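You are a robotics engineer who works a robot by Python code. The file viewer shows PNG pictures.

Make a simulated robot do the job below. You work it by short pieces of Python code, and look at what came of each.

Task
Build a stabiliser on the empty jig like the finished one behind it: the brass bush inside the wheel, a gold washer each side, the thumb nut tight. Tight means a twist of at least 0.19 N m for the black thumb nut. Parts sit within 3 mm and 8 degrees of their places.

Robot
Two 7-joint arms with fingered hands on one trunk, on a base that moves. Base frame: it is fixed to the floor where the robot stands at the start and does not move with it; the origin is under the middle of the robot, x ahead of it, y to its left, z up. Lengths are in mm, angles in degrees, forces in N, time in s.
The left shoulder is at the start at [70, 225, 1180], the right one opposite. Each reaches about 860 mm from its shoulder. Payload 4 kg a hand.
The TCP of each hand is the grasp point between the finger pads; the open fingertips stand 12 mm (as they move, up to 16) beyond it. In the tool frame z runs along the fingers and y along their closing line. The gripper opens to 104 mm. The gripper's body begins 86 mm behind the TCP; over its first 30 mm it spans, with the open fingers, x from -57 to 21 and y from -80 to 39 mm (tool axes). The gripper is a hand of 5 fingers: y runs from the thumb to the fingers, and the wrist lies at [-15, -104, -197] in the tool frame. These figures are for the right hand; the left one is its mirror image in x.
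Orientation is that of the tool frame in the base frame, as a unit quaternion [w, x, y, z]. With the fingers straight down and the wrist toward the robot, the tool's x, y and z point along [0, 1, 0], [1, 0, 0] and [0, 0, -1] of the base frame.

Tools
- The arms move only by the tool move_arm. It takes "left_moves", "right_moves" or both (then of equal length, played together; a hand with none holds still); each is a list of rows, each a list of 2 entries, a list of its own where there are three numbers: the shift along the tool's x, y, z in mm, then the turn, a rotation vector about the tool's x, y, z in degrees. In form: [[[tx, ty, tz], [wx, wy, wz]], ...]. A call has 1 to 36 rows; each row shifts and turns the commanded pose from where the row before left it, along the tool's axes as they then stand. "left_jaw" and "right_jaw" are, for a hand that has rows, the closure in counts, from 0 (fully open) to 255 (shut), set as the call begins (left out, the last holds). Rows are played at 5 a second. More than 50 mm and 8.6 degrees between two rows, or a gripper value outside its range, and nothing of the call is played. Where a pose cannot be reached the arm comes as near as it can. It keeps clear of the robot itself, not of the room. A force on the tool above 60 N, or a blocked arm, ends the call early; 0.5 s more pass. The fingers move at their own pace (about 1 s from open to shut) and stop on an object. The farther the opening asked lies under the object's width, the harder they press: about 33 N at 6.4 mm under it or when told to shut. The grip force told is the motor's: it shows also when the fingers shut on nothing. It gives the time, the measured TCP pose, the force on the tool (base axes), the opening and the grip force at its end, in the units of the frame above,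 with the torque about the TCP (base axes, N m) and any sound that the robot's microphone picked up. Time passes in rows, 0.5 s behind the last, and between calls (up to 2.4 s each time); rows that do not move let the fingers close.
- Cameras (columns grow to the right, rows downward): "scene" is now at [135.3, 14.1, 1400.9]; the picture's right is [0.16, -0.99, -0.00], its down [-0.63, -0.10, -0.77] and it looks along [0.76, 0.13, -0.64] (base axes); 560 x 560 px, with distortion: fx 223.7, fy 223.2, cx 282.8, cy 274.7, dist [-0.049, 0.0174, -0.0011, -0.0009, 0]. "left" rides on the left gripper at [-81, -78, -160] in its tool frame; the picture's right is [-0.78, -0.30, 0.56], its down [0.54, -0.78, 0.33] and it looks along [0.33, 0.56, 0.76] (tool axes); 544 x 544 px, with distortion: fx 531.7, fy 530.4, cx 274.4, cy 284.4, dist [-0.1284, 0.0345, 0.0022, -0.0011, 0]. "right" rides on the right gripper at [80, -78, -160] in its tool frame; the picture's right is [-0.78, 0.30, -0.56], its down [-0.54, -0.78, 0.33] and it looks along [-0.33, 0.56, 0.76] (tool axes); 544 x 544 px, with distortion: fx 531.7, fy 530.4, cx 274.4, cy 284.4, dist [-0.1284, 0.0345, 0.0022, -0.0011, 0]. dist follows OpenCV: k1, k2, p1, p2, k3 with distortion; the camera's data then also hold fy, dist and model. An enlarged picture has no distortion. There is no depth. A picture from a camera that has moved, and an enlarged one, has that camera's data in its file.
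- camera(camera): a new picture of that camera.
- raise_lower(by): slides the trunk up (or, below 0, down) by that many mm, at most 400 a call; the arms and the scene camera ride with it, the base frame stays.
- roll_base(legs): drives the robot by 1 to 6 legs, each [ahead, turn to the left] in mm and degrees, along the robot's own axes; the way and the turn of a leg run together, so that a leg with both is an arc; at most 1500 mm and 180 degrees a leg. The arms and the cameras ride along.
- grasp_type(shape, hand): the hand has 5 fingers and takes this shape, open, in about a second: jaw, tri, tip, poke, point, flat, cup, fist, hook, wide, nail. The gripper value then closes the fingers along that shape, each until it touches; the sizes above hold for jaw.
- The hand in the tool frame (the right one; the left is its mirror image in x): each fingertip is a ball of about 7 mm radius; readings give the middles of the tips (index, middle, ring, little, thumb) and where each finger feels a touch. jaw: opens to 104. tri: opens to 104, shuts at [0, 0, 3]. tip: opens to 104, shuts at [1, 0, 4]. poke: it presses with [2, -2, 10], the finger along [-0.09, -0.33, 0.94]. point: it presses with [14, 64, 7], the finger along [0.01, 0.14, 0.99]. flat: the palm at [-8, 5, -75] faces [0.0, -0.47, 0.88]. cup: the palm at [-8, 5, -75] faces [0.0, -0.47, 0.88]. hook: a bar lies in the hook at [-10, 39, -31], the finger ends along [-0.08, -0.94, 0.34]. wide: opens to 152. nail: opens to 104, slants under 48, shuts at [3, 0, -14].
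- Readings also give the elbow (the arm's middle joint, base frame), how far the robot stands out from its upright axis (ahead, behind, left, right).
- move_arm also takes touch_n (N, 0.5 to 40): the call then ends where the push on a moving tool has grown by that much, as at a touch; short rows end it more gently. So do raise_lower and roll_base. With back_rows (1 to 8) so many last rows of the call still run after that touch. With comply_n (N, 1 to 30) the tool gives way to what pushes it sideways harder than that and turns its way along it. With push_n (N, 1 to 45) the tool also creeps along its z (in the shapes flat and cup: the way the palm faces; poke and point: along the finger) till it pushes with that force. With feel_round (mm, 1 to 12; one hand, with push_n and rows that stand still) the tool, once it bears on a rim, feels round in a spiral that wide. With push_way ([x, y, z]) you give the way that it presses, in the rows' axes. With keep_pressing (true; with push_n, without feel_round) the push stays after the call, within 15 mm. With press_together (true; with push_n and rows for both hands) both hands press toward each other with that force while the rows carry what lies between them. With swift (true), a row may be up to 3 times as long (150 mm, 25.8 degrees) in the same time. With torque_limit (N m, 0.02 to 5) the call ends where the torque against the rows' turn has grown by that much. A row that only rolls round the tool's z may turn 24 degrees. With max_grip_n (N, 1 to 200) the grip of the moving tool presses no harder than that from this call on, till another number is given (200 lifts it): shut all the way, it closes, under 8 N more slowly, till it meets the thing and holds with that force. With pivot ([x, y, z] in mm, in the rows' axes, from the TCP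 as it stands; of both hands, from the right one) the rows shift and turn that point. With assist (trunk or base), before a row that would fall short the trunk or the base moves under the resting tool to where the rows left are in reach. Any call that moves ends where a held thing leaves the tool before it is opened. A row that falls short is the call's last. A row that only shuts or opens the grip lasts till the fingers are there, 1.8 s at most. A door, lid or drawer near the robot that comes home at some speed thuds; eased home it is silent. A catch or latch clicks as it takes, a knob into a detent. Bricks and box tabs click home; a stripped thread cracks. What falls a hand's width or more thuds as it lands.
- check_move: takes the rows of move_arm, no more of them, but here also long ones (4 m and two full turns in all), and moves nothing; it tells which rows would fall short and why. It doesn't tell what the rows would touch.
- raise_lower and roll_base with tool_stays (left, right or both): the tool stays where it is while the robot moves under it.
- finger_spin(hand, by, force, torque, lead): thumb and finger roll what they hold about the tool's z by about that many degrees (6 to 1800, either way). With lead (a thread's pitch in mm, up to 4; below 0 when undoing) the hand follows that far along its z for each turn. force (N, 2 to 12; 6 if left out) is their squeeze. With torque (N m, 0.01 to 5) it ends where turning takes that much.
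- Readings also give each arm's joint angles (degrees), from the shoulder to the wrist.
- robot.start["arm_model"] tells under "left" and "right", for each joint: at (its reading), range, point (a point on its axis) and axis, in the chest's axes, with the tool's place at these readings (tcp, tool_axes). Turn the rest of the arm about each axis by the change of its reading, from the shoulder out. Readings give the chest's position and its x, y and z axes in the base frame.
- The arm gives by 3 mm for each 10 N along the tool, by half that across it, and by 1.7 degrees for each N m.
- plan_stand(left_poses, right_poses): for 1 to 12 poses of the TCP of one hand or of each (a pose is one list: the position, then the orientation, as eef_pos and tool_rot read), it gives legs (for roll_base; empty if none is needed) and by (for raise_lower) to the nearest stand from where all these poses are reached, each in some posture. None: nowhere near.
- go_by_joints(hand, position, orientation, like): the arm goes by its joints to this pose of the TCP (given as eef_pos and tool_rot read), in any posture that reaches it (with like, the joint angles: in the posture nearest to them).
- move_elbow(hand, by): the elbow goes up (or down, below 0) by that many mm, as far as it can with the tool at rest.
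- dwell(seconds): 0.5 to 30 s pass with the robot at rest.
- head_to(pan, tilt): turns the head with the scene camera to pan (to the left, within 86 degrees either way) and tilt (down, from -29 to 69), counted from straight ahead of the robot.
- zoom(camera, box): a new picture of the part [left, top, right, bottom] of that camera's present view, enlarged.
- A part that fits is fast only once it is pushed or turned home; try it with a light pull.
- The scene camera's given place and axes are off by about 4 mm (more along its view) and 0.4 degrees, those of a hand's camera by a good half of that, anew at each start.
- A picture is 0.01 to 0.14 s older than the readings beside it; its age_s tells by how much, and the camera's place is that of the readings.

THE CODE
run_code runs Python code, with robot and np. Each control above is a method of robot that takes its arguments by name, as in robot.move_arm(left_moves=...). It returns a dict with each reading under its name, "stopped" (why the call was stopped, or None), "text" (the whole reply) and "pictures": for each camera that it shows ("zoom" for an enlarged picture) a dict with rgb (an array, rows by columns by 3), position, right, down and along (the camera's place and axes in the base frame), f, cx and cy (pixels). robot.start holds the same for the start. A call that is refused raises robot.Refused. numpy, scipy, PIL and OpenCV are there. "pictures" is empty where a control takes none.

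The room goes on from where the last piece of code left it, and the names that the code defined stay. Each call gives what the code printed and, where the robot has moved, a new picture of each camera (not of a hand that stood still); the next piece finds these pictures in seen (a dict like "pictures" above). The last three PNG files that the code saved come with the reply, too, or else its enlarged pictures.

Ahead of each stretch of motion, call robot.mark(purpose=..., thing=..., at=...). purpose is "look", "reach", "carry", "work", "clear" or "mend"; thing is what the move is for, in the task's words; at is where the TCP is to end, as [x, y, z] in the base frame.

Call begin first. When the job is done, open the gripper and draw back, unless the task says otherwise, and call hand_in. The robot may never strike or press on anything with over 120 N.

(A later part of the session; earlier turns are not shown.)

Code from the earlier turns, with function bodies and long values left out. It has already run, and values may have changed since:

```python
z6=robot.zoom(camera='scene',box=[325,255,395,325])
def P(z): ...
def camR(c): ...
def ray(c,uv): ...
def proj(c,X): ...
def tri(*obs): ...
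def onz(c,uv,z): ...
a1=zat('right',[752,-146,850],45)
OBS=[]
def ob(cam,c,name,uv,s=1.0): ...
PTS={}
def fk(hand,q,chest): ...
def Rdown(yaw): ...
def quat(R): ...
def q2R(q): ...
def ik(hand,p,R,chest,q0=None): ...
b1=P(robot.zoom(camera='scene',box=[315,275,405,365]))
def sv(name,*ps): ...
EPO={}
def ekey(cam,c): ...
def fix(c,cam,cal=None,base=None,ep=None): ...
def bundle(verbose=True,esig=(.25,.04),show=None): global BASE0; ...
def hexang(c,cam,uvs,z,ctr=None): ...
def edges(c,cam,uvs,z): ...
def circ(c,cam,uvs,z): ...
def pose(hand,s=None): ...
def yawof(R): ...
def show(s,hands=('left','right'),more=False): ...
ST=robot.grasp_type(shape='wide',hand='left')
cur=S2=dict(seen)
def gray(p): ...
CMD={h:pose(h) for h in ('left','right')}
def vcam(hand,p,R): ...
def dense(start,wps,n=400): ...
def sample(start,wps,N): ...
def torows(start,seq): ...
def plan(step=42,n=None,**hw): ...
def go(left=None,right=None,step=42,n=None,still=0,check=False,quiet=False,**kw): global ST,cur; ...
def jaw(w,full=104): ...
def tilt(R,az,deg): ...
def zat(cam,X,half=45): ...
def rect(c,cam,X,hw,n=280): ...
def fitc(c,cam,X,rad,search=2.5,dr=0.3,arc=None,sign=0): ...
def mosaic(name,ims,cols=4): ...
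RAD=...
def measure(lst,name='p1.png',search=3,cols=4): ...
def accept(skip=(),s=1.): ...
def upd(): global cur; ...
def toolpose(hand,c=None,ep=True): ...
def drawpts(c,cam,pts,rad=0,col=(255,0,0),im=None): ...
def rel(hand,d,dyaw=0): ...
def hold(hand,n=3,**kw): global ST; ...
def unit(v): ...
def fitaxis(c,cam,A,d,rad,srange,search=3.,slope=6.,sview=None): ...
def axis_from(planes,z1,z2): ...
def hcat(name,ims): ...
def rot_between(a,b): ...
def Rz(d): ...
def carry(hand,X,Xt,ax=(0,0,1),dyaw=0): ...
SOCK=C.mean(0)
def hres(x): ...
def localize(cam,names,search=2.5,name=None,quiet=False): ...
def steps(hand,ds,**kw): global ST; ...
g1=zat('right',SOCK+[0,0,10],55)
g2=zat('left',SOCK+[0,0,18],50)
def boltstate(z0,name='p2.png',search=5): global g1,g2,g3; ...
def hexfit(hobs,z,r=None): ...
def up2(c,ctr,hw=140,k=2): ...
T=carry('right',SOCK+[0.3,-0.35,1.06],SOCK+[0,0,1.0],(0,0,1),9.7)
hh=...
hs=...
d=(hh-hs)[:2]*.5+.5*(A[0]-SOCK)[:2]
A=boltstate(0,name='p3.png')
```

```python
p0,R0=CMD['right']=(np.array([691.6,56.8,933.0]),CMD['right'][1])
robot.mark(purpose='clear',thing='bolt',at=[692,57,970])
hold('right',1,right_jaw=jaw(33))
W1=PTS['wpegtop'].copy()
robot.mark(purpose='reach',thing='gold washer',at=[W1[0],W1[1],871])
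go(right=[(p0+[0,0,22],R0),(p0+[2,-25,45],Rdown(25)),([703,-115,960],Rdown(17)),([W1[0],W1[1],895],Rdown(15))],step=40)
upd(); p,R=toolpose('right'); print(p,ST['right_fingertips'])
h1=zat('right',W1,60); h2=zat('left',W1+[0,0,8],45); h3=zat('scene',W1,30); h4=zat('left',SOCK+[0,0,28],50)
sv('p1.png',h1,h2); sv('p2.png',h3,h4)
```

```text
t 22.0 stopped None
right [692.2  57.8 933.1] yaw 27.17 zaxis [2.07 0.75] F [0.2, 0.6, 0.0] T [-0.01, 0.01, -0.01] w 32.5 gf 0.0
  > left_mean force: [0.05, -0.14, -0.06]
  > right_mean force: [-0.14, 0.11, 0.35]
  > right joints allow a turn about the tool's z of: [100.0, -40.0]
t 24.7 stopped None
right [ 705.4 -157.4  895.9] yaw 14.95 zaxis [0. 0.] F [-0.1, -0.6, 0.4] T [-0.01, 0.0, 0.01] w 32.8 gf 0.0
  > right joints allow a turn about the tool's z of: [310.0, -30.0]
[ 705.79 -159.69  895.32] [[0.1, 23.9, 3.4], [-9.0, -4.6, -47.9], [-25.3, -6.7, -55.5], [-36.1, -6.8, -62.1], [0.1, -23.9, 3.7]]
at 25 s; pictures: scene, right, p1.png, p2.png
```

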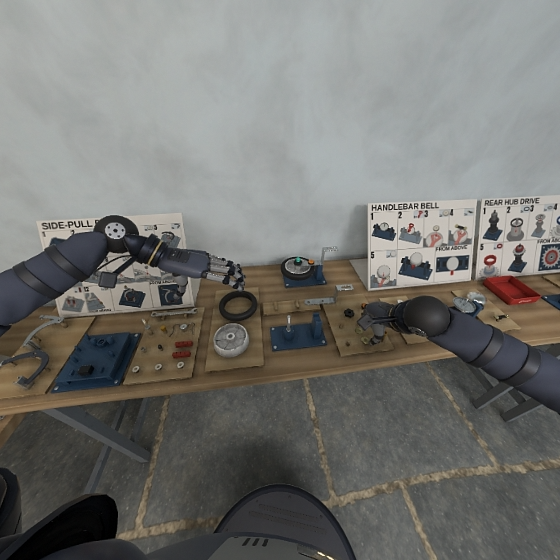

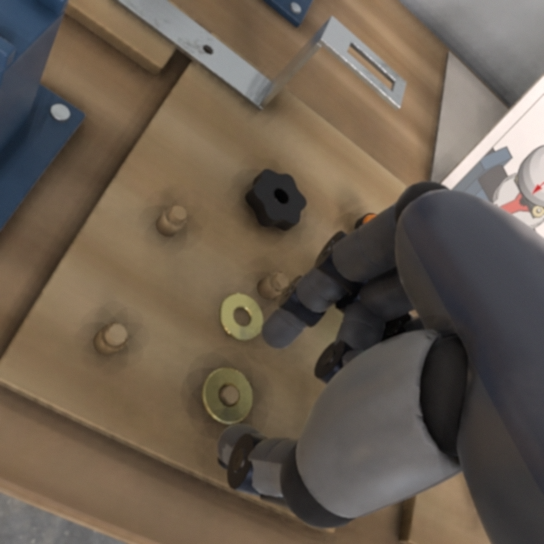

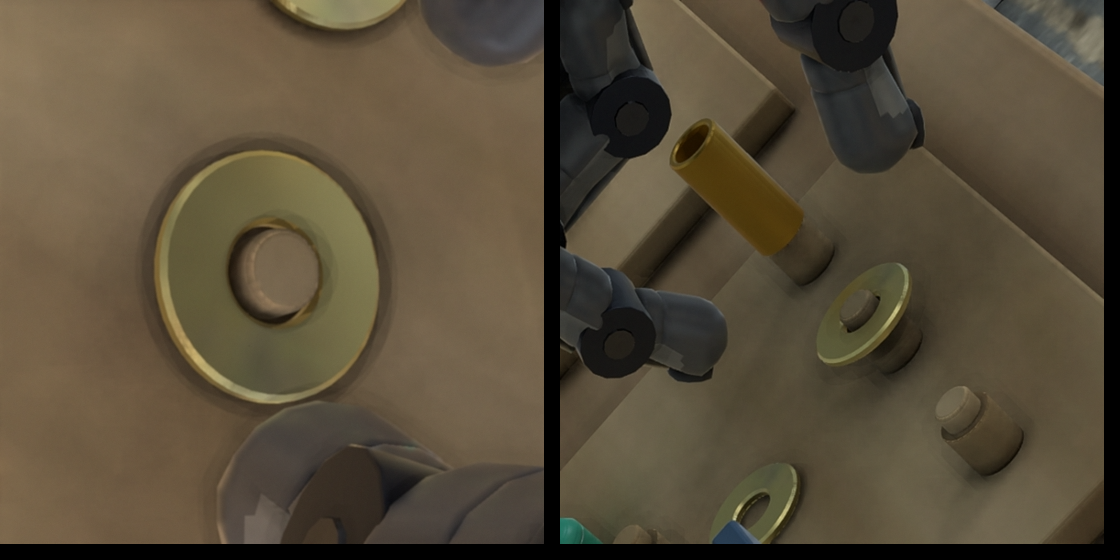

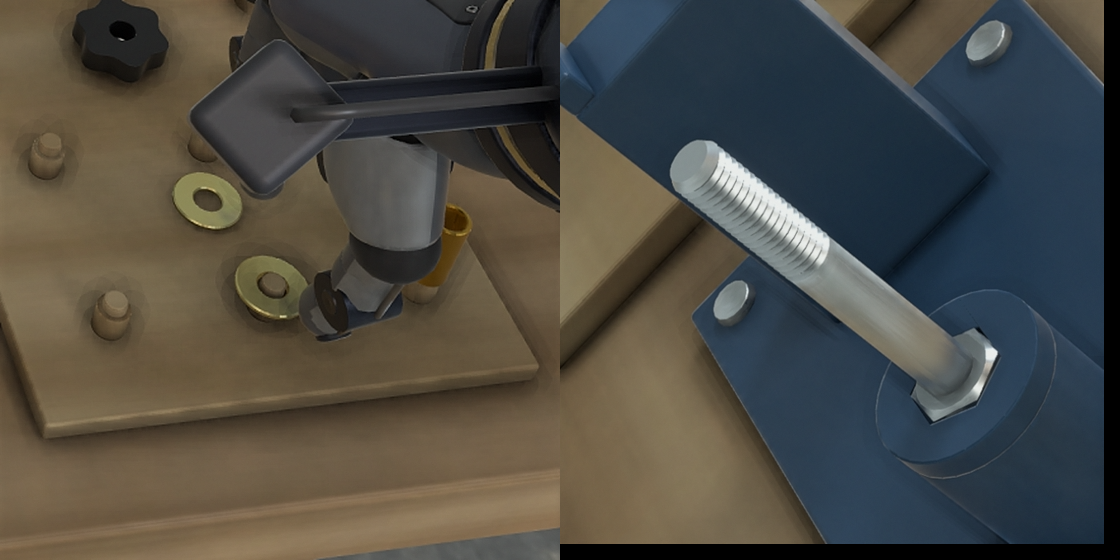

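```python
RAD.update(peg1=3.1,peg2=3.1,peg3=3.1,wpegtop=3.1,wflat=10.4,w1=10.4,nut=4.0)
PTS['w1']=PTS['wpegtop']-[0,0,1.5]
OBS[:]=[o for o in OBS if o[3]!='wflat']
measure([('right',n) for n in ('w1','wflat','peg1','peg3','nut','brs','jriv3','mriv2')]+[('left',n) for n in ('w1','peg3','nut','jriv3','jriv1','jriv2','hub','brb')]+[('scene',n) for n in ('w1','wflat','peg3','nut','jriv3','jriv1','hub','brb')],search=2.5,cols=6)
```

```text
0 right w1 [ 0.5  -0.82] r 10.61
1 right wflat [-0.37 -0.86] r 10.91
2 right peg1 [ 1.14 -0.63] r 3.47
3 right peg3 [ 0.59 -0.77] r 3.55
4 right nut [ 0.01 -0.79] r 4.31
5 right brs [ 0.07 -0.83] r 3.19
6 right jriv3 [ 2.89 -4.11] r 3.59
7 right mriv2 [ 0.3  -0.75] r 3.96
8 left w1 [ 0.14 -0.42] r 10.51
9 left peg3 [ 0.42 -2.25] r 3.44
10 left nut [-0.04  0.14] r 4.34
11 left jriv3 [-0.03  0.19] r 4.00
12 left jriv1 [-0.03  0.18] r 3.99
13 left jriv2 [-0.08  0.18] r 3.97
14 left hub [-0.06  0.2 ] r 6.31
15 left brb [0.17 0.11] r 4.44
16 scene w1 [-0.38 -0.  ] r 10.58
17 scene wflat [-1.28 -0.19] r 10.85
18 scene peg3 [-0.01 -0.07] r 3.38
19 scene nut [-0.68 -0.07] r 4.42
20 scene jriv3 [-0.7   0.12] r 3.98
21 scene jriv1 [-0.74  0.04] r 3.99
22 scene hub [-0.51  0.12] r 6.27
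23 scene brb [-0.29  0.1 ] r 4.52
at 25 s; pictures: p1.png
```

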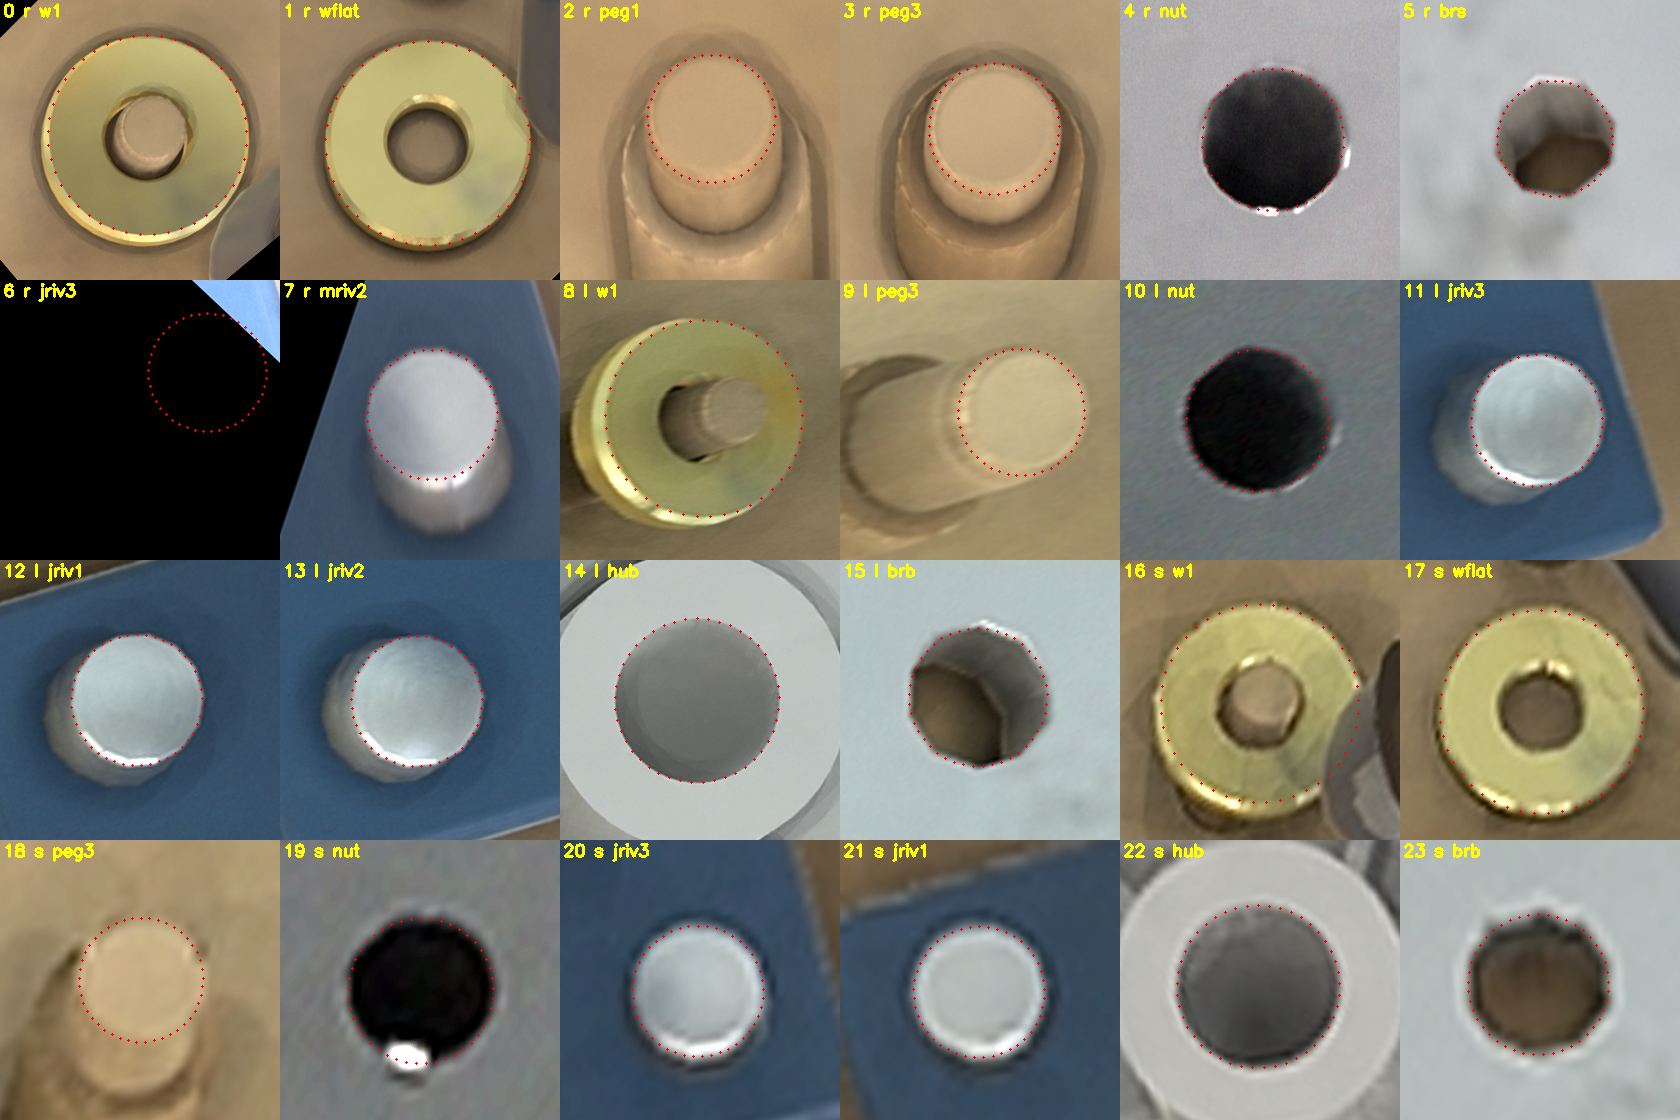

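```python
accept(skip=(6,))
RAD.update(peg1=3.45,peg2=3.45,peg3=3.45,wflat=10.8,w1=10.6,nut=4.35)
measure([('right','jriv4')],cols=1); accept()
ob('right',a1,'wflat',(264,281));ob('scene',z6,'wflat',(235,280));ob('scene',b1,'wflat',(267,343))
bundle(esig=(.6,.06),show=('w1','wflat','bush','nut','sock','peg3','jriv4','brb','brs'))
p,R=toolpose('right'); print('tool',p,yawof(R),np.degrees(R[:2,2]),'cmd',CMD['right'][0])
C=np.array([PTS['sc%d'%a] for a in range(47,360,60)]); SOCK=C.mean(0); print(SOCK)
X,rad,im=fitc(h4,'left',SOCK+[0,0,56.5],3.2,3); print('bolt top if z',X-SOCK,rad)
pl,im2=fitaxis(h4,'left',SOCK,[0,0,1],4,[(5,50)],sview=(-5,62))
tips=p+np.array(ST['right_fingertips'])@R.T
sv('p1.png',drawpts(zat('right',p,85),'right',tips[[0,4]],7),drawpts(h2,'left',tips[[0,4]],7))
```

```text
0 right jriv4 [ 0.32 -0.42] r 3.99
scene [ 0.57 -0.87 -1.82 -0.25 -0.04  0.19] +- [1.34 1.44 1.55 0.1  0.12 0.1 ]
left [-1.02  0.89  3.21 -0.06 -0.01  0.08] +- [1.03 0.75 1.25 0.09 0.08 0.09]
right [ 0.59 -1.13  3.46  0.22  0.4  -0.04] +- [0.85 0.95 1.29 0.11 0.1  0.09]
base [0.82 0.06 0.04] [0.65 0.88 0.06] cost 38.6 epoch rms [0.26 0.21 0.27 0.02 0.02 0.01]
brb [834.57  10.58 860.07] +- [0.7 0.8 1.6] r0.5 l0.8 s0.6 s0.0 l0.4 r0.5 l0.4 r0.8 r0.5 l0.4 l0.5 s0.5
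brs [847.6  -35.76 860.11] +- [0.8 0.9 1.6] r0.2 l0.3 s1.3 r0.5 s0.9 l0.5 r0.4 l0.7 r0.7 r0.2 r0.5
bush [ 719.66 -205.82  895.22] +- [0.9 1.  1.7] r0.3 s0.6 s0.6 r0.2
jriv4 [750.43 -25.38 857.03] +- [0.7 0.8 1.6] l0.6 r0.3
nut [ 802.39 -119.34  869.42] +- [0.8 0.9 1.6] r1.0 l0.3 s0.2 r0.5 s0.4 r0.7 l0.3 s0.3
peg3 [ 691.06 -110.19  871.37] +- [0.7 0.9 1.6] r1.5 s1.1 s0.9 r0.5 l1.0 s0.3
sock [692.94  57.88 888.74] +- [0.5 0.7 1.5] l0.5 s0.8 s0.7 s0.2 l0.2 l0.5
w1 [ 705.63 -158.21  869.69] +- [0.8 0.9 1.6] r0.1 l0.4 s0.1
wflat [ 742.28 -144.37  860.05] +- [0.9 0.9 1.7] r1.6 s0.5 r1.8 s0.4 s0.2
tool [ 705.57 -159.2   895.35] 14.95499933905935 [-0.06 -0.03] cmd [ 705.41 -158.03  895.  ]
[692.96  57.94 888.76]
bolt top if z [ 0.64 -1.1  56.5 ] 3.221778799738078
left offset 0.04 slope 0.00 rad 3.96 n [ 0.89  0.45 -0.  ]
at 25 s; pictures: p1.png
```

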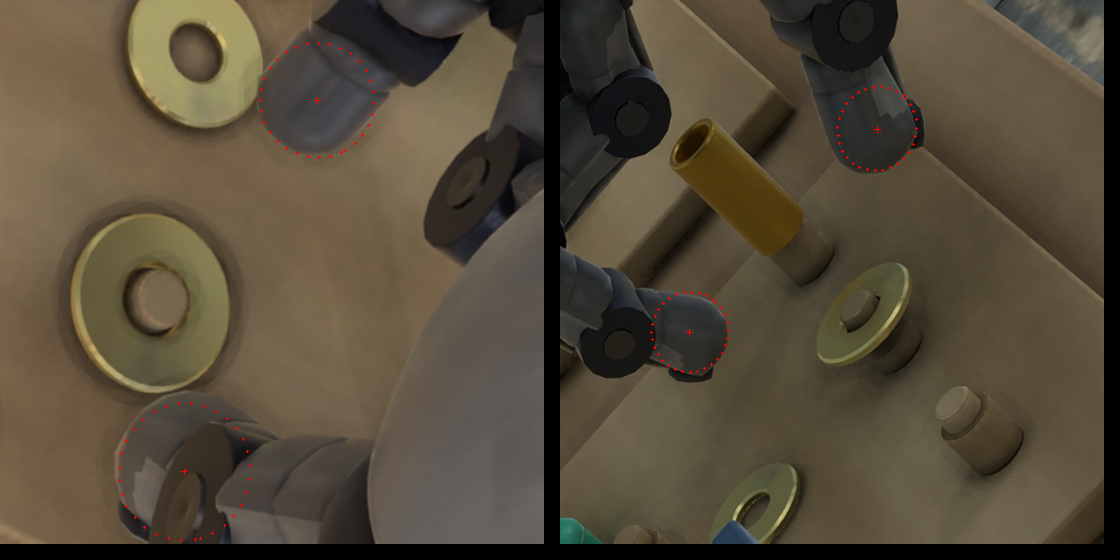

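```python
def tgt(hand,X,off):
    p,R=toolpose(hand); return np.array(X,float)-R@np.array(off,float)-p
d=tgt('right',PTS['w1']-[0,0,1.0],(0.4,0.6,3.5)); print(d)
go(right=[rel('right',d)],n=3)
hold('right',1,right_jaw=255,max_grip_n=7)
upd(); localize('right',['peg1','peg3','nut']); p,R=toolpose('right'); print(p,ST['right_fingertips'])
h1=zat('right',PTS['w1'],60); h2=zat('left',PTS['w1']+[0,0,4],45); sv('p1.png',h1,h2)
```

```text
[ -0.41   0.46 -23.16]
t 25.8 stopped None
right [ 707.1 -156.8  872.9] yaw 14.95 zaxis [-0.09  0.07] F [0.2, 0.1, 0.0] T [0.01, -0.03, -0.04] w 32.8 gf 0.0
  > right joints allow a turn about the tool's z of: [310.0, -30.0]
t 26.9 stopped None
right [ 707.  -157.3  873.1] yaw 14.95 zaxis [0. 0.] F [0.0, -0.3, -0.5] T [-0.01, 0.02, -0.04] w 20.7 gf 7.0
  > left_mean force: [0.02, 0.11, 0.19]
  > right_mean force: [-0.03, -0.08, 0.12]
  > right_touch: [[1.4, 8.6, 2.8], -, -, -, [-0.1, -11.3, 2.0]]
  > right joints allow a turn about the tool's z of: [310.0, -30.0]
right epoch [ 0.12 -0.5   1.48 -0.   -0.01  0.01] res px {'peg1': 3.5, 'peg3': 2.1, 'nut': 0.8}
[ 705.77 -157.95  872.21] [[1.5, 14.4, 4.1], [-8.8, -4.4, -48.7], [-25.3, -6.3, -57.0], [-36.2, -7.9, -63.7], [0.0, -18.6, 1.7]]
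at 27 s; pictures: scene, right, p1.png
```

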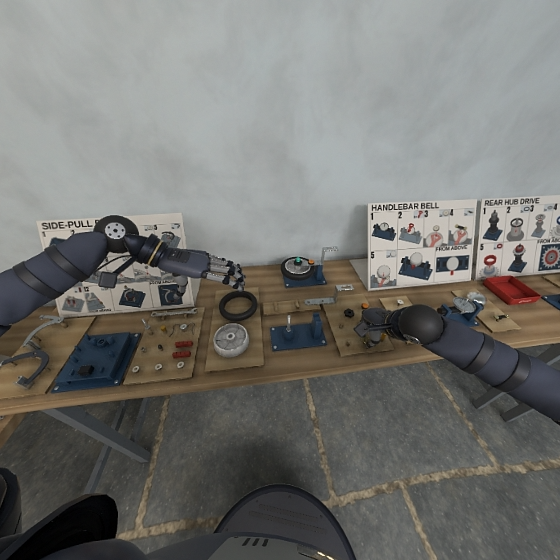

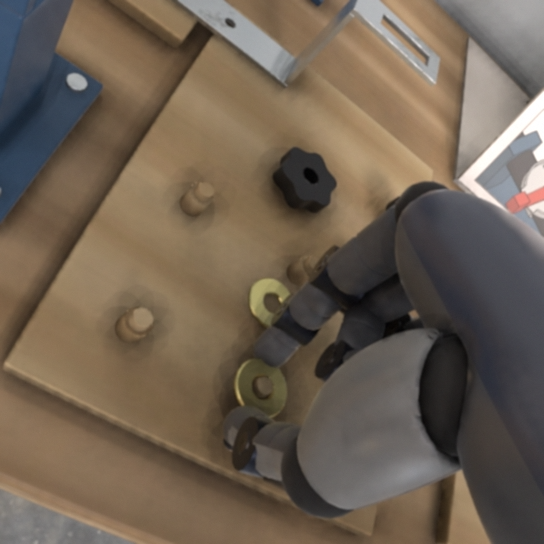

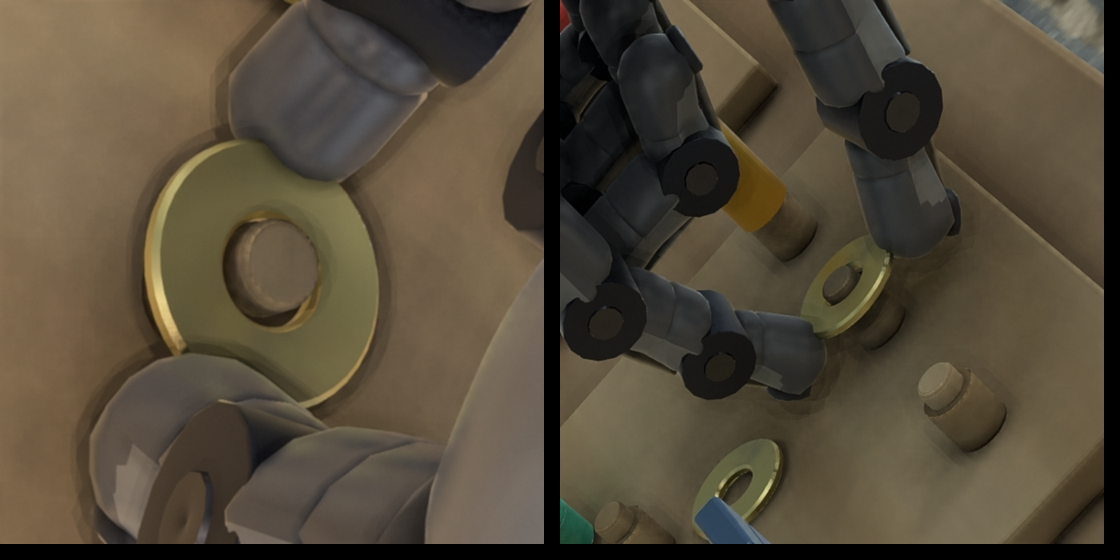

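```python
BT=SOCK+[0,0,57.3]
p0,R0=CMD['right']; Xw=PTS['w1']-[0,0,1]
T=carry('right',Xw,BT+[0,0,4.5],dyaw=5)
robot.mark(purpose='carry',thing='gold washer',at=(T[0]-[0,0,30]).tolist())
go(right=[(p0+[0,0,14],R0),(p0+[0,12,50],R0),(T[0]+[6,-85,16],T[1]),(T[0]+[0,-10,12],T[1]),T],step=38,still=1)
def loc3(scene=True):
    upd(); localize('right',['jriv1','jriv2','mriv1']); localize('left',['jriv1','jriv2','jriv3','hub'])
    if scene: localize('scene',['jriv1','jriv2','hub'])
loc3(); h1=zat('right',BT+[0,0,2],60); h2=zat('left',BT+[0,0,2],45); sv('p1.png',h1,h2)
```

```text
t 29.7 stopped None
right [691.9  58.9 953.3] yaw 19.79 zaxis [-0.03  0.16] F [0.2, 0.9, 0.5] T [-0.02, 0.02, 0.0] w 18.6 gf 7.4
  > right_touch: [[-0.5, 10.0, 3.6], -, -, -, [0.2, -11.0, 3.2]]
  > right joints allow a turn about the tool's z of: [130.0, -40.0]
right epoch [ 0.81 -0.55 -0.91 -0.02 -0.06 -0.04] res px {'jriv1': 1.9, 'jriv2': 1.7, 'mriv1': 1.2}
left epoch [ 0.05  0.04  0.12  0.01 -0.01 -0.  ] res px {'jriv1': 0.3, 'jriv2': 0.4, 'jriv3': 0.1, 'hub': 0.3}
scene epoch [-0.03 -0.17  0.08 -0.02  0.   -0.  ] res px {'jriv1': 0.1, 'jriv2': 0.4, 'hub': 0.3}
at 30 s; pictures: scene, right, p1.png
```

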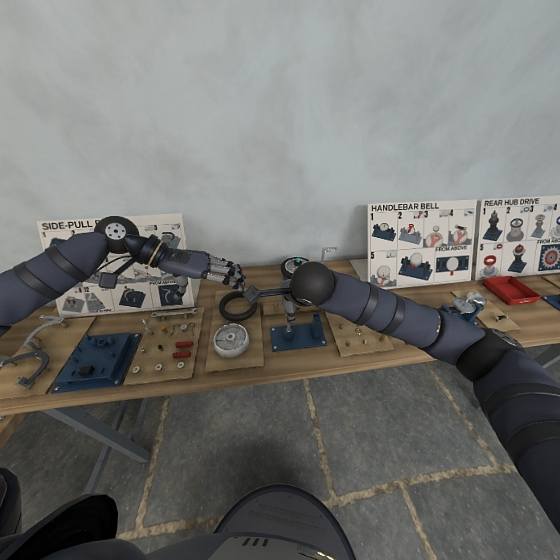

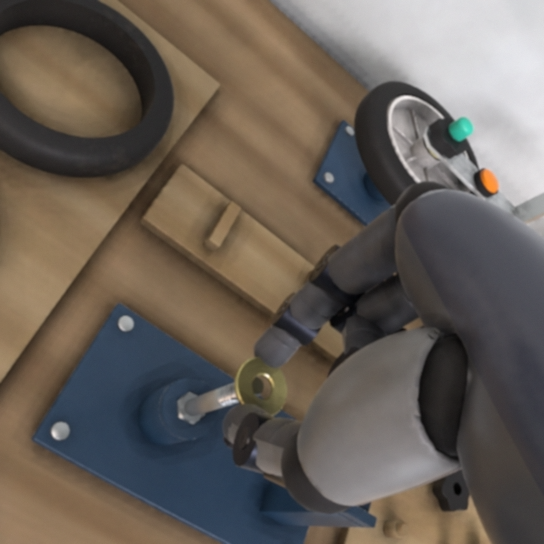

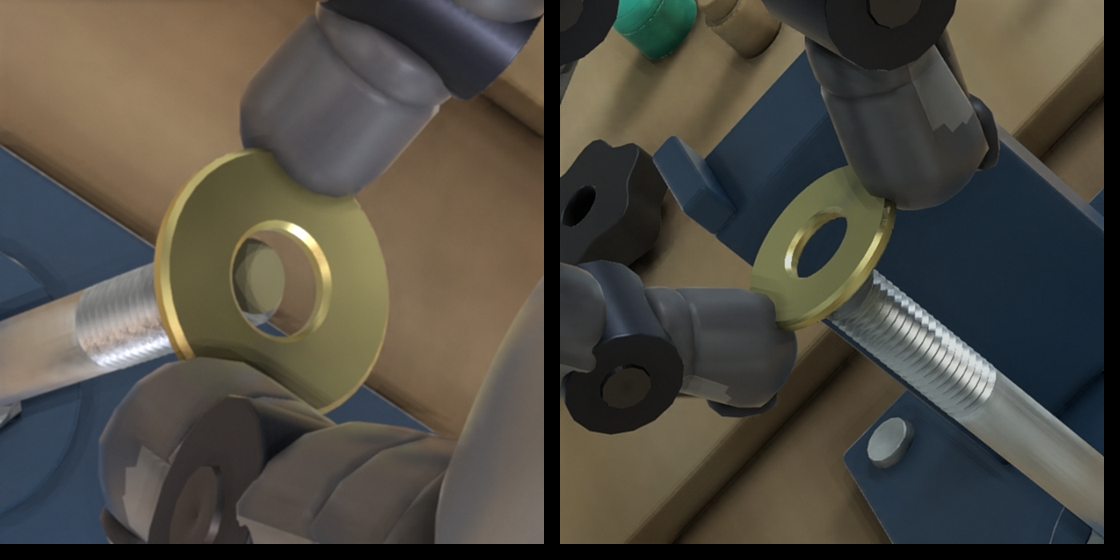

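```python
def tri_circle(views,X,rad,name='p2.png',search=2.5,it=2,dr=.3,arcs=None):
    X=np.array(X,float)
    for k in range(it):
        o=[];ims=[]
        for i,(c,cam) in enumerate(views):
            Y,rr,im=fitc(c,cam,X,rad,search if k==0 else 1.,dr,None if arcs is None else arcs[i]); o.append((fix(c,cam),proj(fix(c,cam),Y))); ims.append(im)
        X,e=tri(*o)
    print('circle',X,'miss',e,'r %.2f'%rr); return X,ims
def boltaxis(rr=(8,36),lr=(8,48),sr=(6,22),scene=True):
    pl=[];ims=[]
    for cam,r_ in (('right',rr),('left',lr),('scene',sr)):
        if r_ is None: continue
        c=zat(cam,SOCK+[0,0,sum(r_)/2],50 if cam!='scene' else 30)
        a,im=fitaxis(c,cam,SOCK,[0,0,1],3.95,[r_],sview=(0,60),search=1.5,slope=2); pl.append(a); ims.append(im)
    return axis_from(pl,SOCK[2],BT[2]),ims
Xh,ims=tri_circle([(h1,'right'),(h2,'left')],BT+[0,0,5],4.7); Xo,ims2=tri_circle([(h1,'right'),(h2,'left')],BT+[0,0,5],10.6); mosaic('p2.png',ims+ims2)
A,ims=boltaxis(); hcat('p3.png',ims); print('hole - bolt top',Xh-A[1],Xo-A[1],'bolt-SOCK',A[1]-SOCK)
```

```text
circle [690.37  58.18 953.02] miss [0.26 0.26] r 4.79
circle [690.49  57.99 952.49] miss [0.19 0.19] r 10.88
right offset 0.01 slope -0.00 rad 3.96 n [ 0.44  0.9  -0.  ]
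left offset 0.01 slope -0.00 rad 3.96 n [ 0.89  0.45 -0.  ]
scene offset -0.12 slope -0.00 rad 3.92 n [-0.12  0.99  0.  ]
axis [693.03  57.86 888.76] [693.03  57.86 946.06] tilt xy [ 0. -0.]
hole - bolt top [-2.66  0.32  6.96] [-2.54  0.13  6.43] bolt-SOCK [ 0.08 -0.08 57.3 ]
at 30 s; pictures: p2.png, p3.png
```

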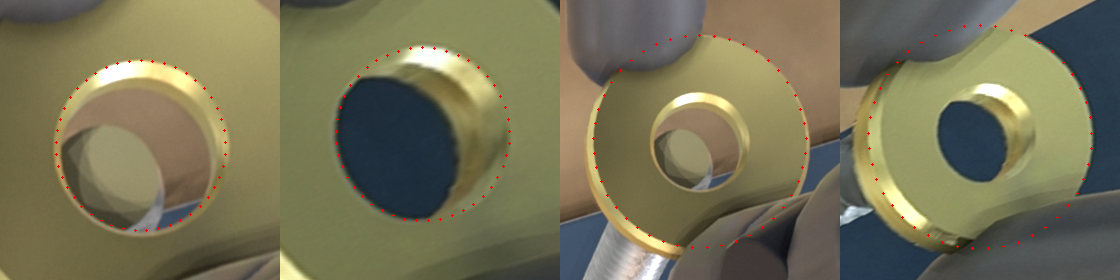

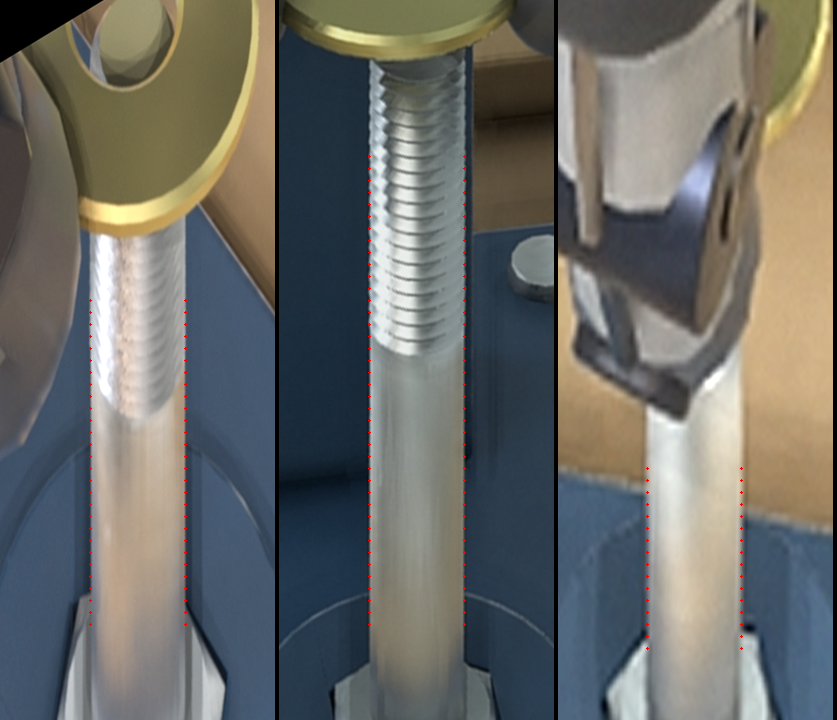

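```python
BAX=A[1].copy()
steps('right',[[1.7,-.15,-1.2],[0.9,-.1,-1.5],[0,0,-1.5],[0,0,-2],[0,0,-2.5],[0,0,-3]]+[[0,0,-5]]*5,touch_n=2.5)
upd(); p,R=pose('right'); h1=zat('right',p-[0,0,3],70); h2=zat('left',p-[0,0,3],55); sv('p1.png',h1,h2)
```

```text
t 32.5 stopped None
right [694.2  58.6 916.1] yaw 19.79 zaxis [-0.03  0.16] F [0.2, 0.5, 0.2] T [0.03, -0.02, 0.0] w 18.6 gf 6.9
  > right_touch: [[-0.3, 10.8, 3.7], -, -, -, [-0.2, -11.5, 3.2]]
  > right joints allow a turn about the tool's z of: [80.0, -40.0]
at 33 s; pictures: scene, right, p1.png
```

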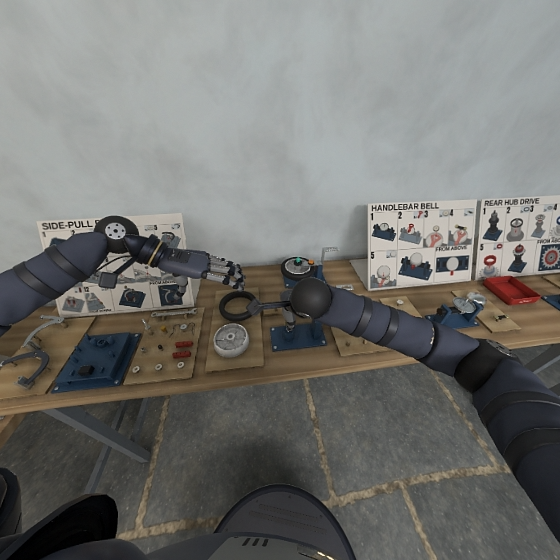

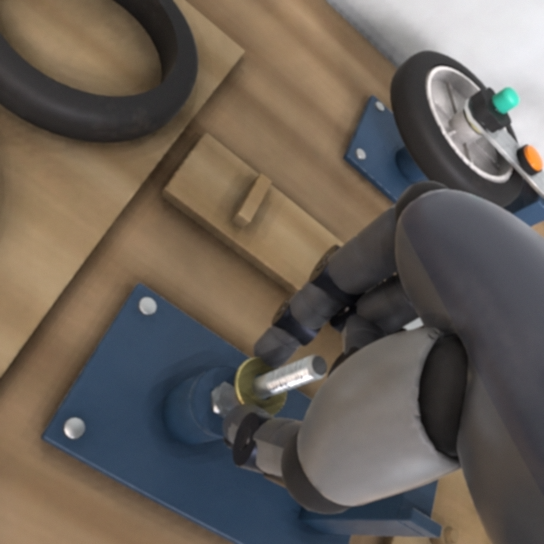

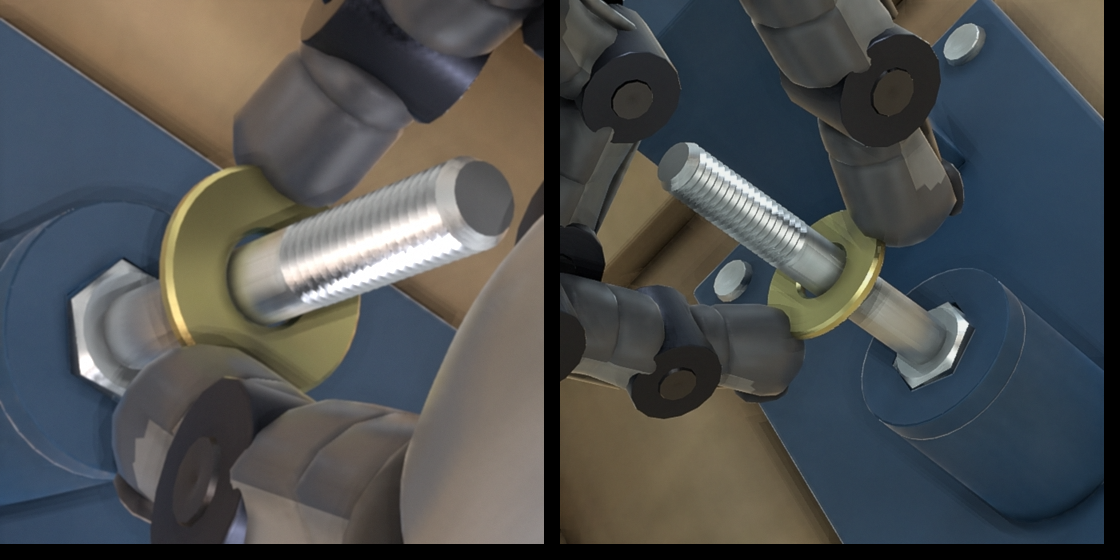

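```python
p0,R0=CMD['right']
robot.mark(purpose='clear',thing='gold washer',at=[694,58,965])
hold('right',1,right_jaw=jaw(30))
B=PTS['bush'].copy()
robot.mark(purpose='reach',thing='brass bush',at=[B[0],B[1],888])
go(right=[(p0+[0,0,36],R0),(p0+[2,-18,58],R0),([712,-150,965],Rdown(14)),([B[0]-1,B[1]-1,914],Rdown(12))],step=42,still=1)
upd(); localize('right',['peg1','peg3','nut','jriv4']); localize('left',['jriv3','jriv4','nut','peg3']); localize('scene',['jriv3','peg3','jriv1'])
p,R=toolpose('right'); print(p,ST['right_fingertips'])
h1=zat('right',B-[0,0,10],65); h2=zat('left',B-[0,0,5],45); h4=zat('left',SOCK+[0,0,28],50)
sv('p1.png',h1,h2,h4)
```

```text
t 34.0 stopped None
right [694.7  58.8 916.2] yaw 19.79 zaxis [-0.03  0.16] F [-0.2, -0.5, -0.3] T [0.03, -0.02, -0.02] w 30.8 gf 0.1
  > left_mean force: [-0.24, -0.1, 0.02]
  > right_mean force: [0.14, -0.08, -0.15]
  > right joints allow a turn about the tool's z of: [80.0, -40.0]
t 36.9 stopped None
right [ 718.2 -206.3  913.9] yaw 12.18 zaxis [ 0.02 -0.16] F [-0.2, 0.6, 0.4] T [0.03, 0.0, -0.01] w 30.9 gf 0.0
  > right joints allow a turn about the tool's z of: [320.0, -20.0]
right epoch [ 0.44  1.14 -1.01  0.03 -0.05  0.02] res px {'peg1': 28.3, 'peg3': 44.6, 'nut': 21.1, 'jriv4': 25.3}
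left epoch [ 0.11 -0.17  0.07 -0.01 -0.01  0.  ] res px {'jriv3': 0.5, 'jriv4': 0.7, 'nut': 0.2, 'peg3': 0.8}
scene epoch [ 0.05 -0.09  0.01 -0.01 -0.01 -0.  ] res px {'jriv3': 0.2, 'peg3': 0.2, 'jriv1': 0.2}
[ 716.3  -206.48  914.65] [[0.7, 21.7, 3.7], [-9.3, -3.4, -46.6], [-25.0, -7.1, -55.5], [-36.4, -9.3, -62.3], [-0.1, -23.0, 3.3]]
at 37 s; pictures: scene, right, p1.png
```

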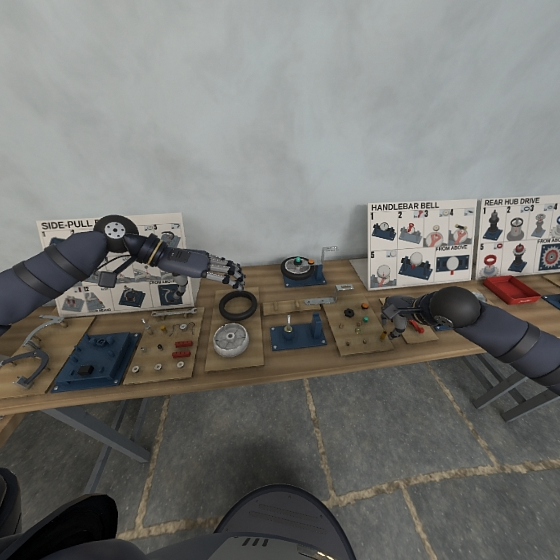

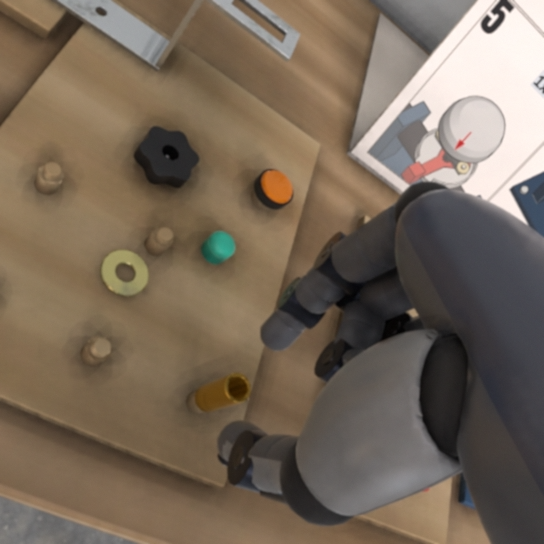

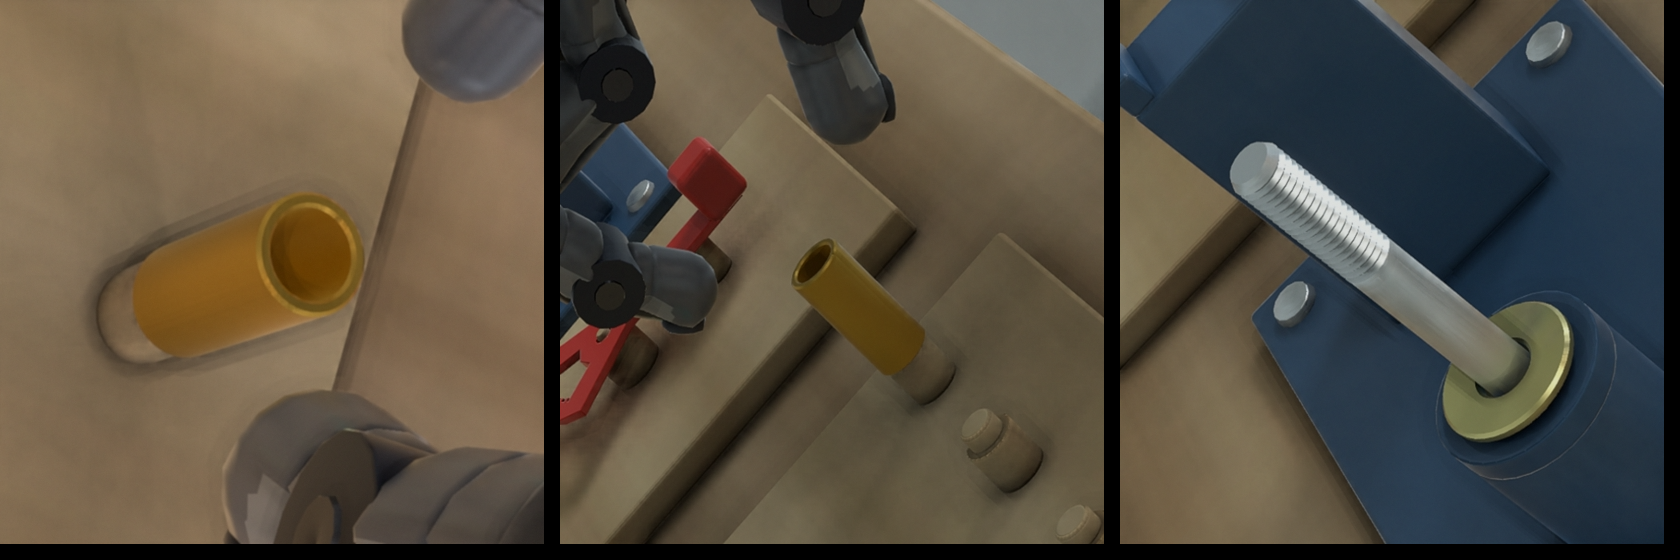

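```python
EPO.pop(ekey('right',cur['right']))
PTS['cap']=np.array([785.5,-168.5,868.]); RAD.update(bush=5.5,cap=7.0,refl=9.3); PTS['peg4']=PTS['wpegtop'].copy(); RAD['peg4']=3.45
measure([('right',n) for n in ('bush','wflat','peg1','peg4','nut','brs','refl','peg2')]+[('left',n) for n in ('bush','peg4','nut','jriv3','jriv1','peg3','refl','peg2')]+[('scene',n) for n in ('peg4','wflat','peg3','nut','jriv3','jriv1','refl','peg2')],search=2.5,cols=8)
i1=zat('right',[800,-160,868],70); i2=zat('left',[800,-160,868],45); i3=zat('scene',[800,-160,868],25); sv('p2.png',i1,i2,i3)
```

```text
0 right bush [-0.58  2.26] r 5.50
1 right wflat [-0.81  1.98] r 10.87
2 right peg1 [-0.9   2.15] r 3.47
3 right peg4 [-0.29  2.02] r 3.55
4 right nut [-1.21  2.08] r 4.33
5 right brs [-1.49  1.89] r 3.19
6 right refl [-2.5   2.16] r 9.72
7 right peg2 [-0.26  1.87] r 3.49
8 left bush [-0.2   0.18] r 5.09
9 left peg4 [ 0.31 -0.21] r 3.49
10 left nut [-0.02  0.08] r 4.33
11 left jriv3 [-0.04  0.14] r 4.01
12 left jriv1 [-0.03  0.18] r 3.99
13 left peg3 [-0.04 -0.31] r 3.43
14 left refl [ 0.64 -0.32] r 9.01
15 left peg2 [ 0.8  -1.23] r 3.54
16 scene peg4 [-0.06 -0.5 ] r 3.42
17 scene wflat [-0.19 -0.15] r 10.84
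18 scene peg3 [0.09 0.01] r 3.34
19 scene nut [ 0.1  -0.16] r 4.45
20 scene jriv3 [-0.09 -0.  ] r 3.99
21 scene jriv1 [-0.12 -0.02] r 4.02
22 scene refl [-0.62 -0.13] r 9.78
23 scene peg2 [ 0.96 -0.76] r 3.36
at 37 s; pictures: p2.png
```

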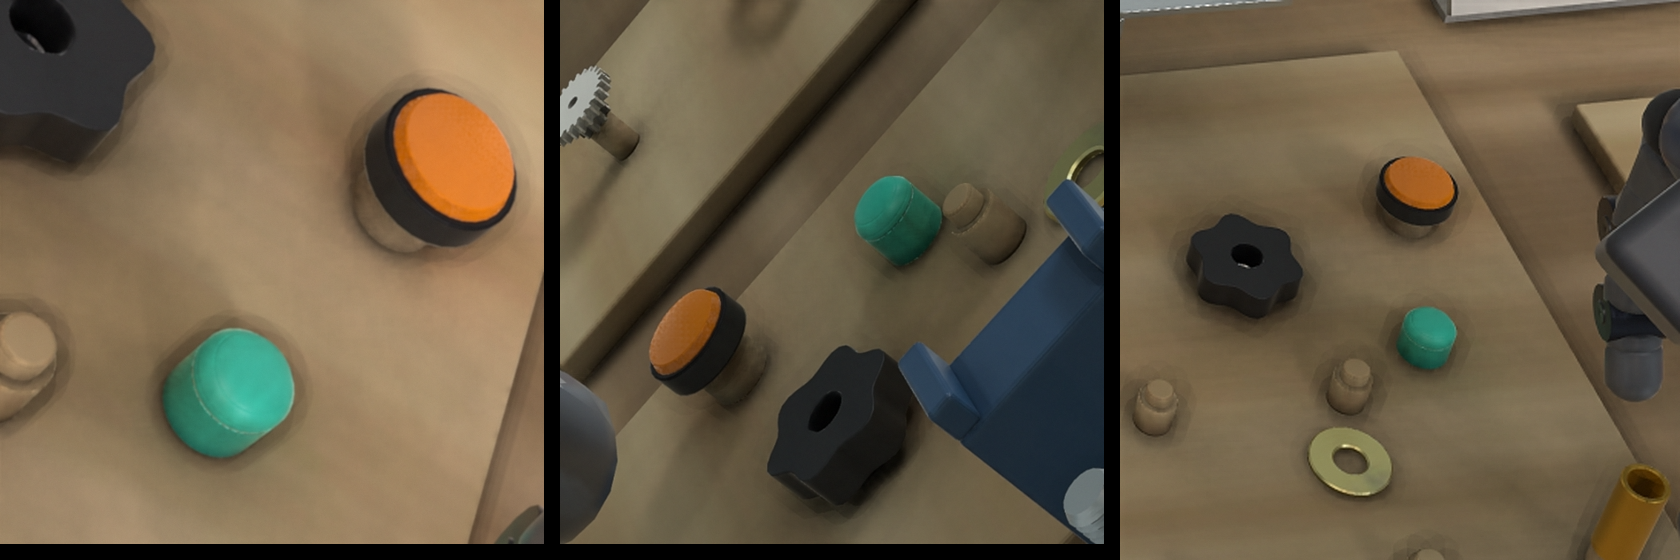

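```python
accept(skip=(14,6,22))
bundle(esig=(.8,.07),show=('bush','wflat','nut','sock','peg2','peg4','refl'))
p,R=toolpose('right'); print('tool',p,'cmd',CMD['right'][0])
pl=[];ims=[]
for c,cam in ((h1,'right'),(h2,'left'),(zat('scene',B-[0,0,10],25),'scene')):
    a,im=fitaxis(c,cam,[*PTS['bush'][:2],868],[0,0,1],5.75,[(3,24)],sview=(-12,34),search=1.5,slope=3); pl.append(a); ims.append(im)
A=axis_from(pl,868,895); hcat('p1.png',ims)
```

```text
scene [ 0.34 -0.88 -1.35 -0.26 -0.05  0.17] +- [1.36 1.43 1.65 0.1  0.12 0.1 ]
left [-0.96  0.83  3.34 -0.07  0.01  0.05] +- [1.05 0.8  1.3  0.1  0.08 0.09]
right [ 0.48 -1.17  3.09  0.21  0.37 -0.08] +- [0.89 1.   1.34 0.11 0.1  0.09]
base [0.75 0.15 0.06] [0.76 0.97 0.06] cost 45.8 epoch rms [0.44 0.31 0.32 0.02 0.02 0.02]
bush [ 719.5  -205.29  895.47] +- [0.9 1.1 1.6] r0.2 s0.7 s0.6 r0.2 r0.2 l1.0
nut [ 802.07 -118.83  869.84] +- [0.9 1.  1.6] r1.3 l0.3 s0.2 r0.5 s0.4 r0.4 l0.3 s0.3 r1.0 l0.2 s0.2
peg2 [ 764.17 -145.01  871.69] +- [0.9 1.  1.6] r2.8 s0.8 s1.2 r1.8 l1.1 s0.7
peg4 [ 705.27 -157.56  871.91] +- [0.8 1.  1.6] r0.3 l0.1 s0.9
refl [ 833.89 -168.7   875.85] +- [1.2 1.1 1.9] r0.5 s0.1 s0.1 r0.4
sock [692.79  58.19 889.14] +- [0.6 0.8 1.5] l0.5 s0.8 s0.8 s0.2 l0.2 l0.5
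wflat [ 742.18 -143.89  860.19] +- [0.9 1.  1.7] r1.4 s0.4 r2.1 s0.7 s0.3 r0.6 s0.2
tool [ 717.74 -207.06  914.55] cmd [ 718.66 -206.82  914.  ]
right offset 0.00 slope -0.00 rad 5.92 n [ 0.55  0.84 -0.  ]
left offset 0.18 slope -0.93 rad 5.77 n [ 0.96  0.29 -0.  ]
scene offset -0.04 slope -0.00 rad 5.63 n [ 0.47  0.88 -0.  ]
axis [ 720.   -205.62  868.  ] [ 719.45 -205.29  895.  ] tilt xy [-1.17  0.69]
at 37 s; pictures: p1.png
```

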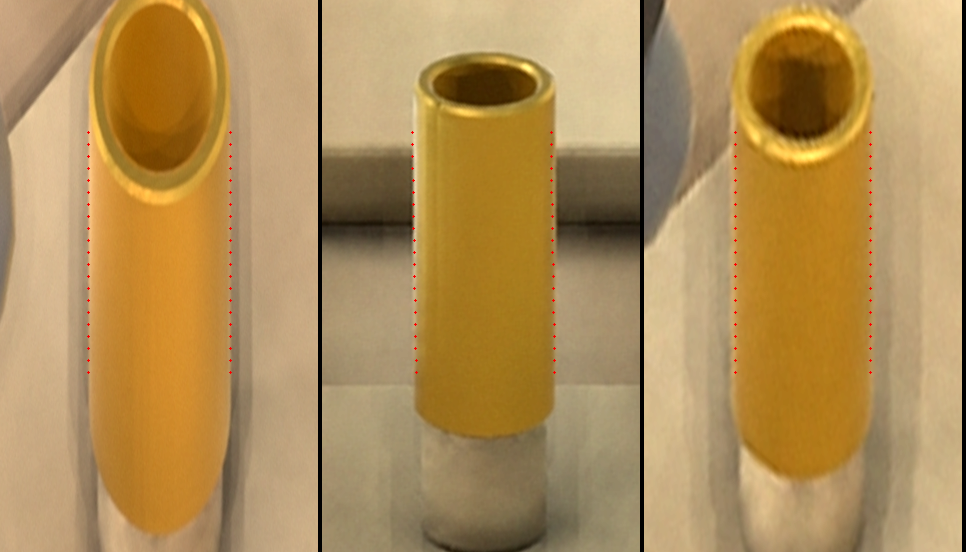

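```python
def refresh():
    global SOCK,BT
    SOCK=np.array([PTS['sc%d'%a] for a in range(47,360,60)]).mean(0); BT=SOCK+[0,0,57.3]
refresh(); print(SOCK)
d=tgt('right',[719.55,-205.3,884.5],(0.6,0.3,3.5)); print(d)
go(right=[rel('right',[d[0],d[1],-10]),rel('right',d)],n=4)
hold('right',1,right_jaw=255,max_grip_n=6)
upd(); localize('right',['peg1','peg4','nut','wflat']); localize('left',['jriv3','jriv4','nut','peg3']); p,R=toolpose('right'); print(p,ST['right_fingertips'])
h1=zat('right',B-[0,0,12],65); h2=zat('left',B-[0,0,10],45); sv('p1.png',h1,h2)
pl=[];ims=[]
for c,cam,sr in ((h1,'right',[(1,6),(24,27)]),(h2,'left',[(1,8),(23,26)])):
    a,im=fitaxis(c,cam,[*PTS['bush'][:2],868],[0,0,1],5.8,sr,sview=(-12,34),search=2.5,slope=6); pl.append(a); ims.append(im)
A=axis_from(pl,868.3,895.5); hcat('p2.png',ims)
```

```text
[692.8   58.26 889.15]
[  1.64   1.12 -26.55]
t 38.1 stopped None
right [ 720.  -204.3  887.4] yaw 12.18 zaxis [ 0.18 -0.14] F [-1.1, 0.5, 0.1] T [0.04, 0.02, 0.05] w 30.9 gf 0.1
  > right joints allow a turn about the tool's z of: [320.0, -20.0]
t 39.8 stopped None
right [ 720.  -204.1  887.5] yaw 12.18 zaxis [ 0.09 -0.07] F [0.2, -0.3, 1.0] T [-0.02, -0.03, -0.03] w 4.5 gf 6.0
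  > left_mean force: [-0.16, -0.18, 0.13]
  > right_mean force: [-0.02, 0.08, 0.17]
  > right_touch: [[-0.7, 5.0, 4.3], -, -, -, [-1.1, -5.6, 3.9]]
  > right joints allow a turn about the tool's z of: [320.0, -20.0]
right epoch [ 1.11 -0.24  0.33 -0.01 -0.01  0.03] res px {'peg1': 1.3, 'peg4': 3.1, 'nut': 0.6, 'wflat': 1.4}
left epoch [ 0.1  -0.02  0.04  0.   -0.01  0.  ] res px {'jriv3': 0.2, 'jriv4': 0.5, 'nut': 0.1, 'peg3': 0.3}
[ 721.07 -204.93  886.97] [[0.2, 10.1, 4.9], [-8.9, -2.7, -51.6], [-25.1, -7.5, -59.8], [-35.7, -8.2, -66.1], [-0.1, -11.7, 2.4]]
right offset -0.07 slope 0.41 rad 5.76 n [ 0.57  0.82 -0.  ]
left offset 0.63 slope 3.93 rad 5.79 n [ 0.96  0.29 -0.  ]
axis [ 719.51 -205.48  868.3 ] [ 721.98 -206.95  895.5 ] tilt xy [ 5.22 -3.1 ]
at 40 s; pictures: scene, right, p1.png, p2.png
```

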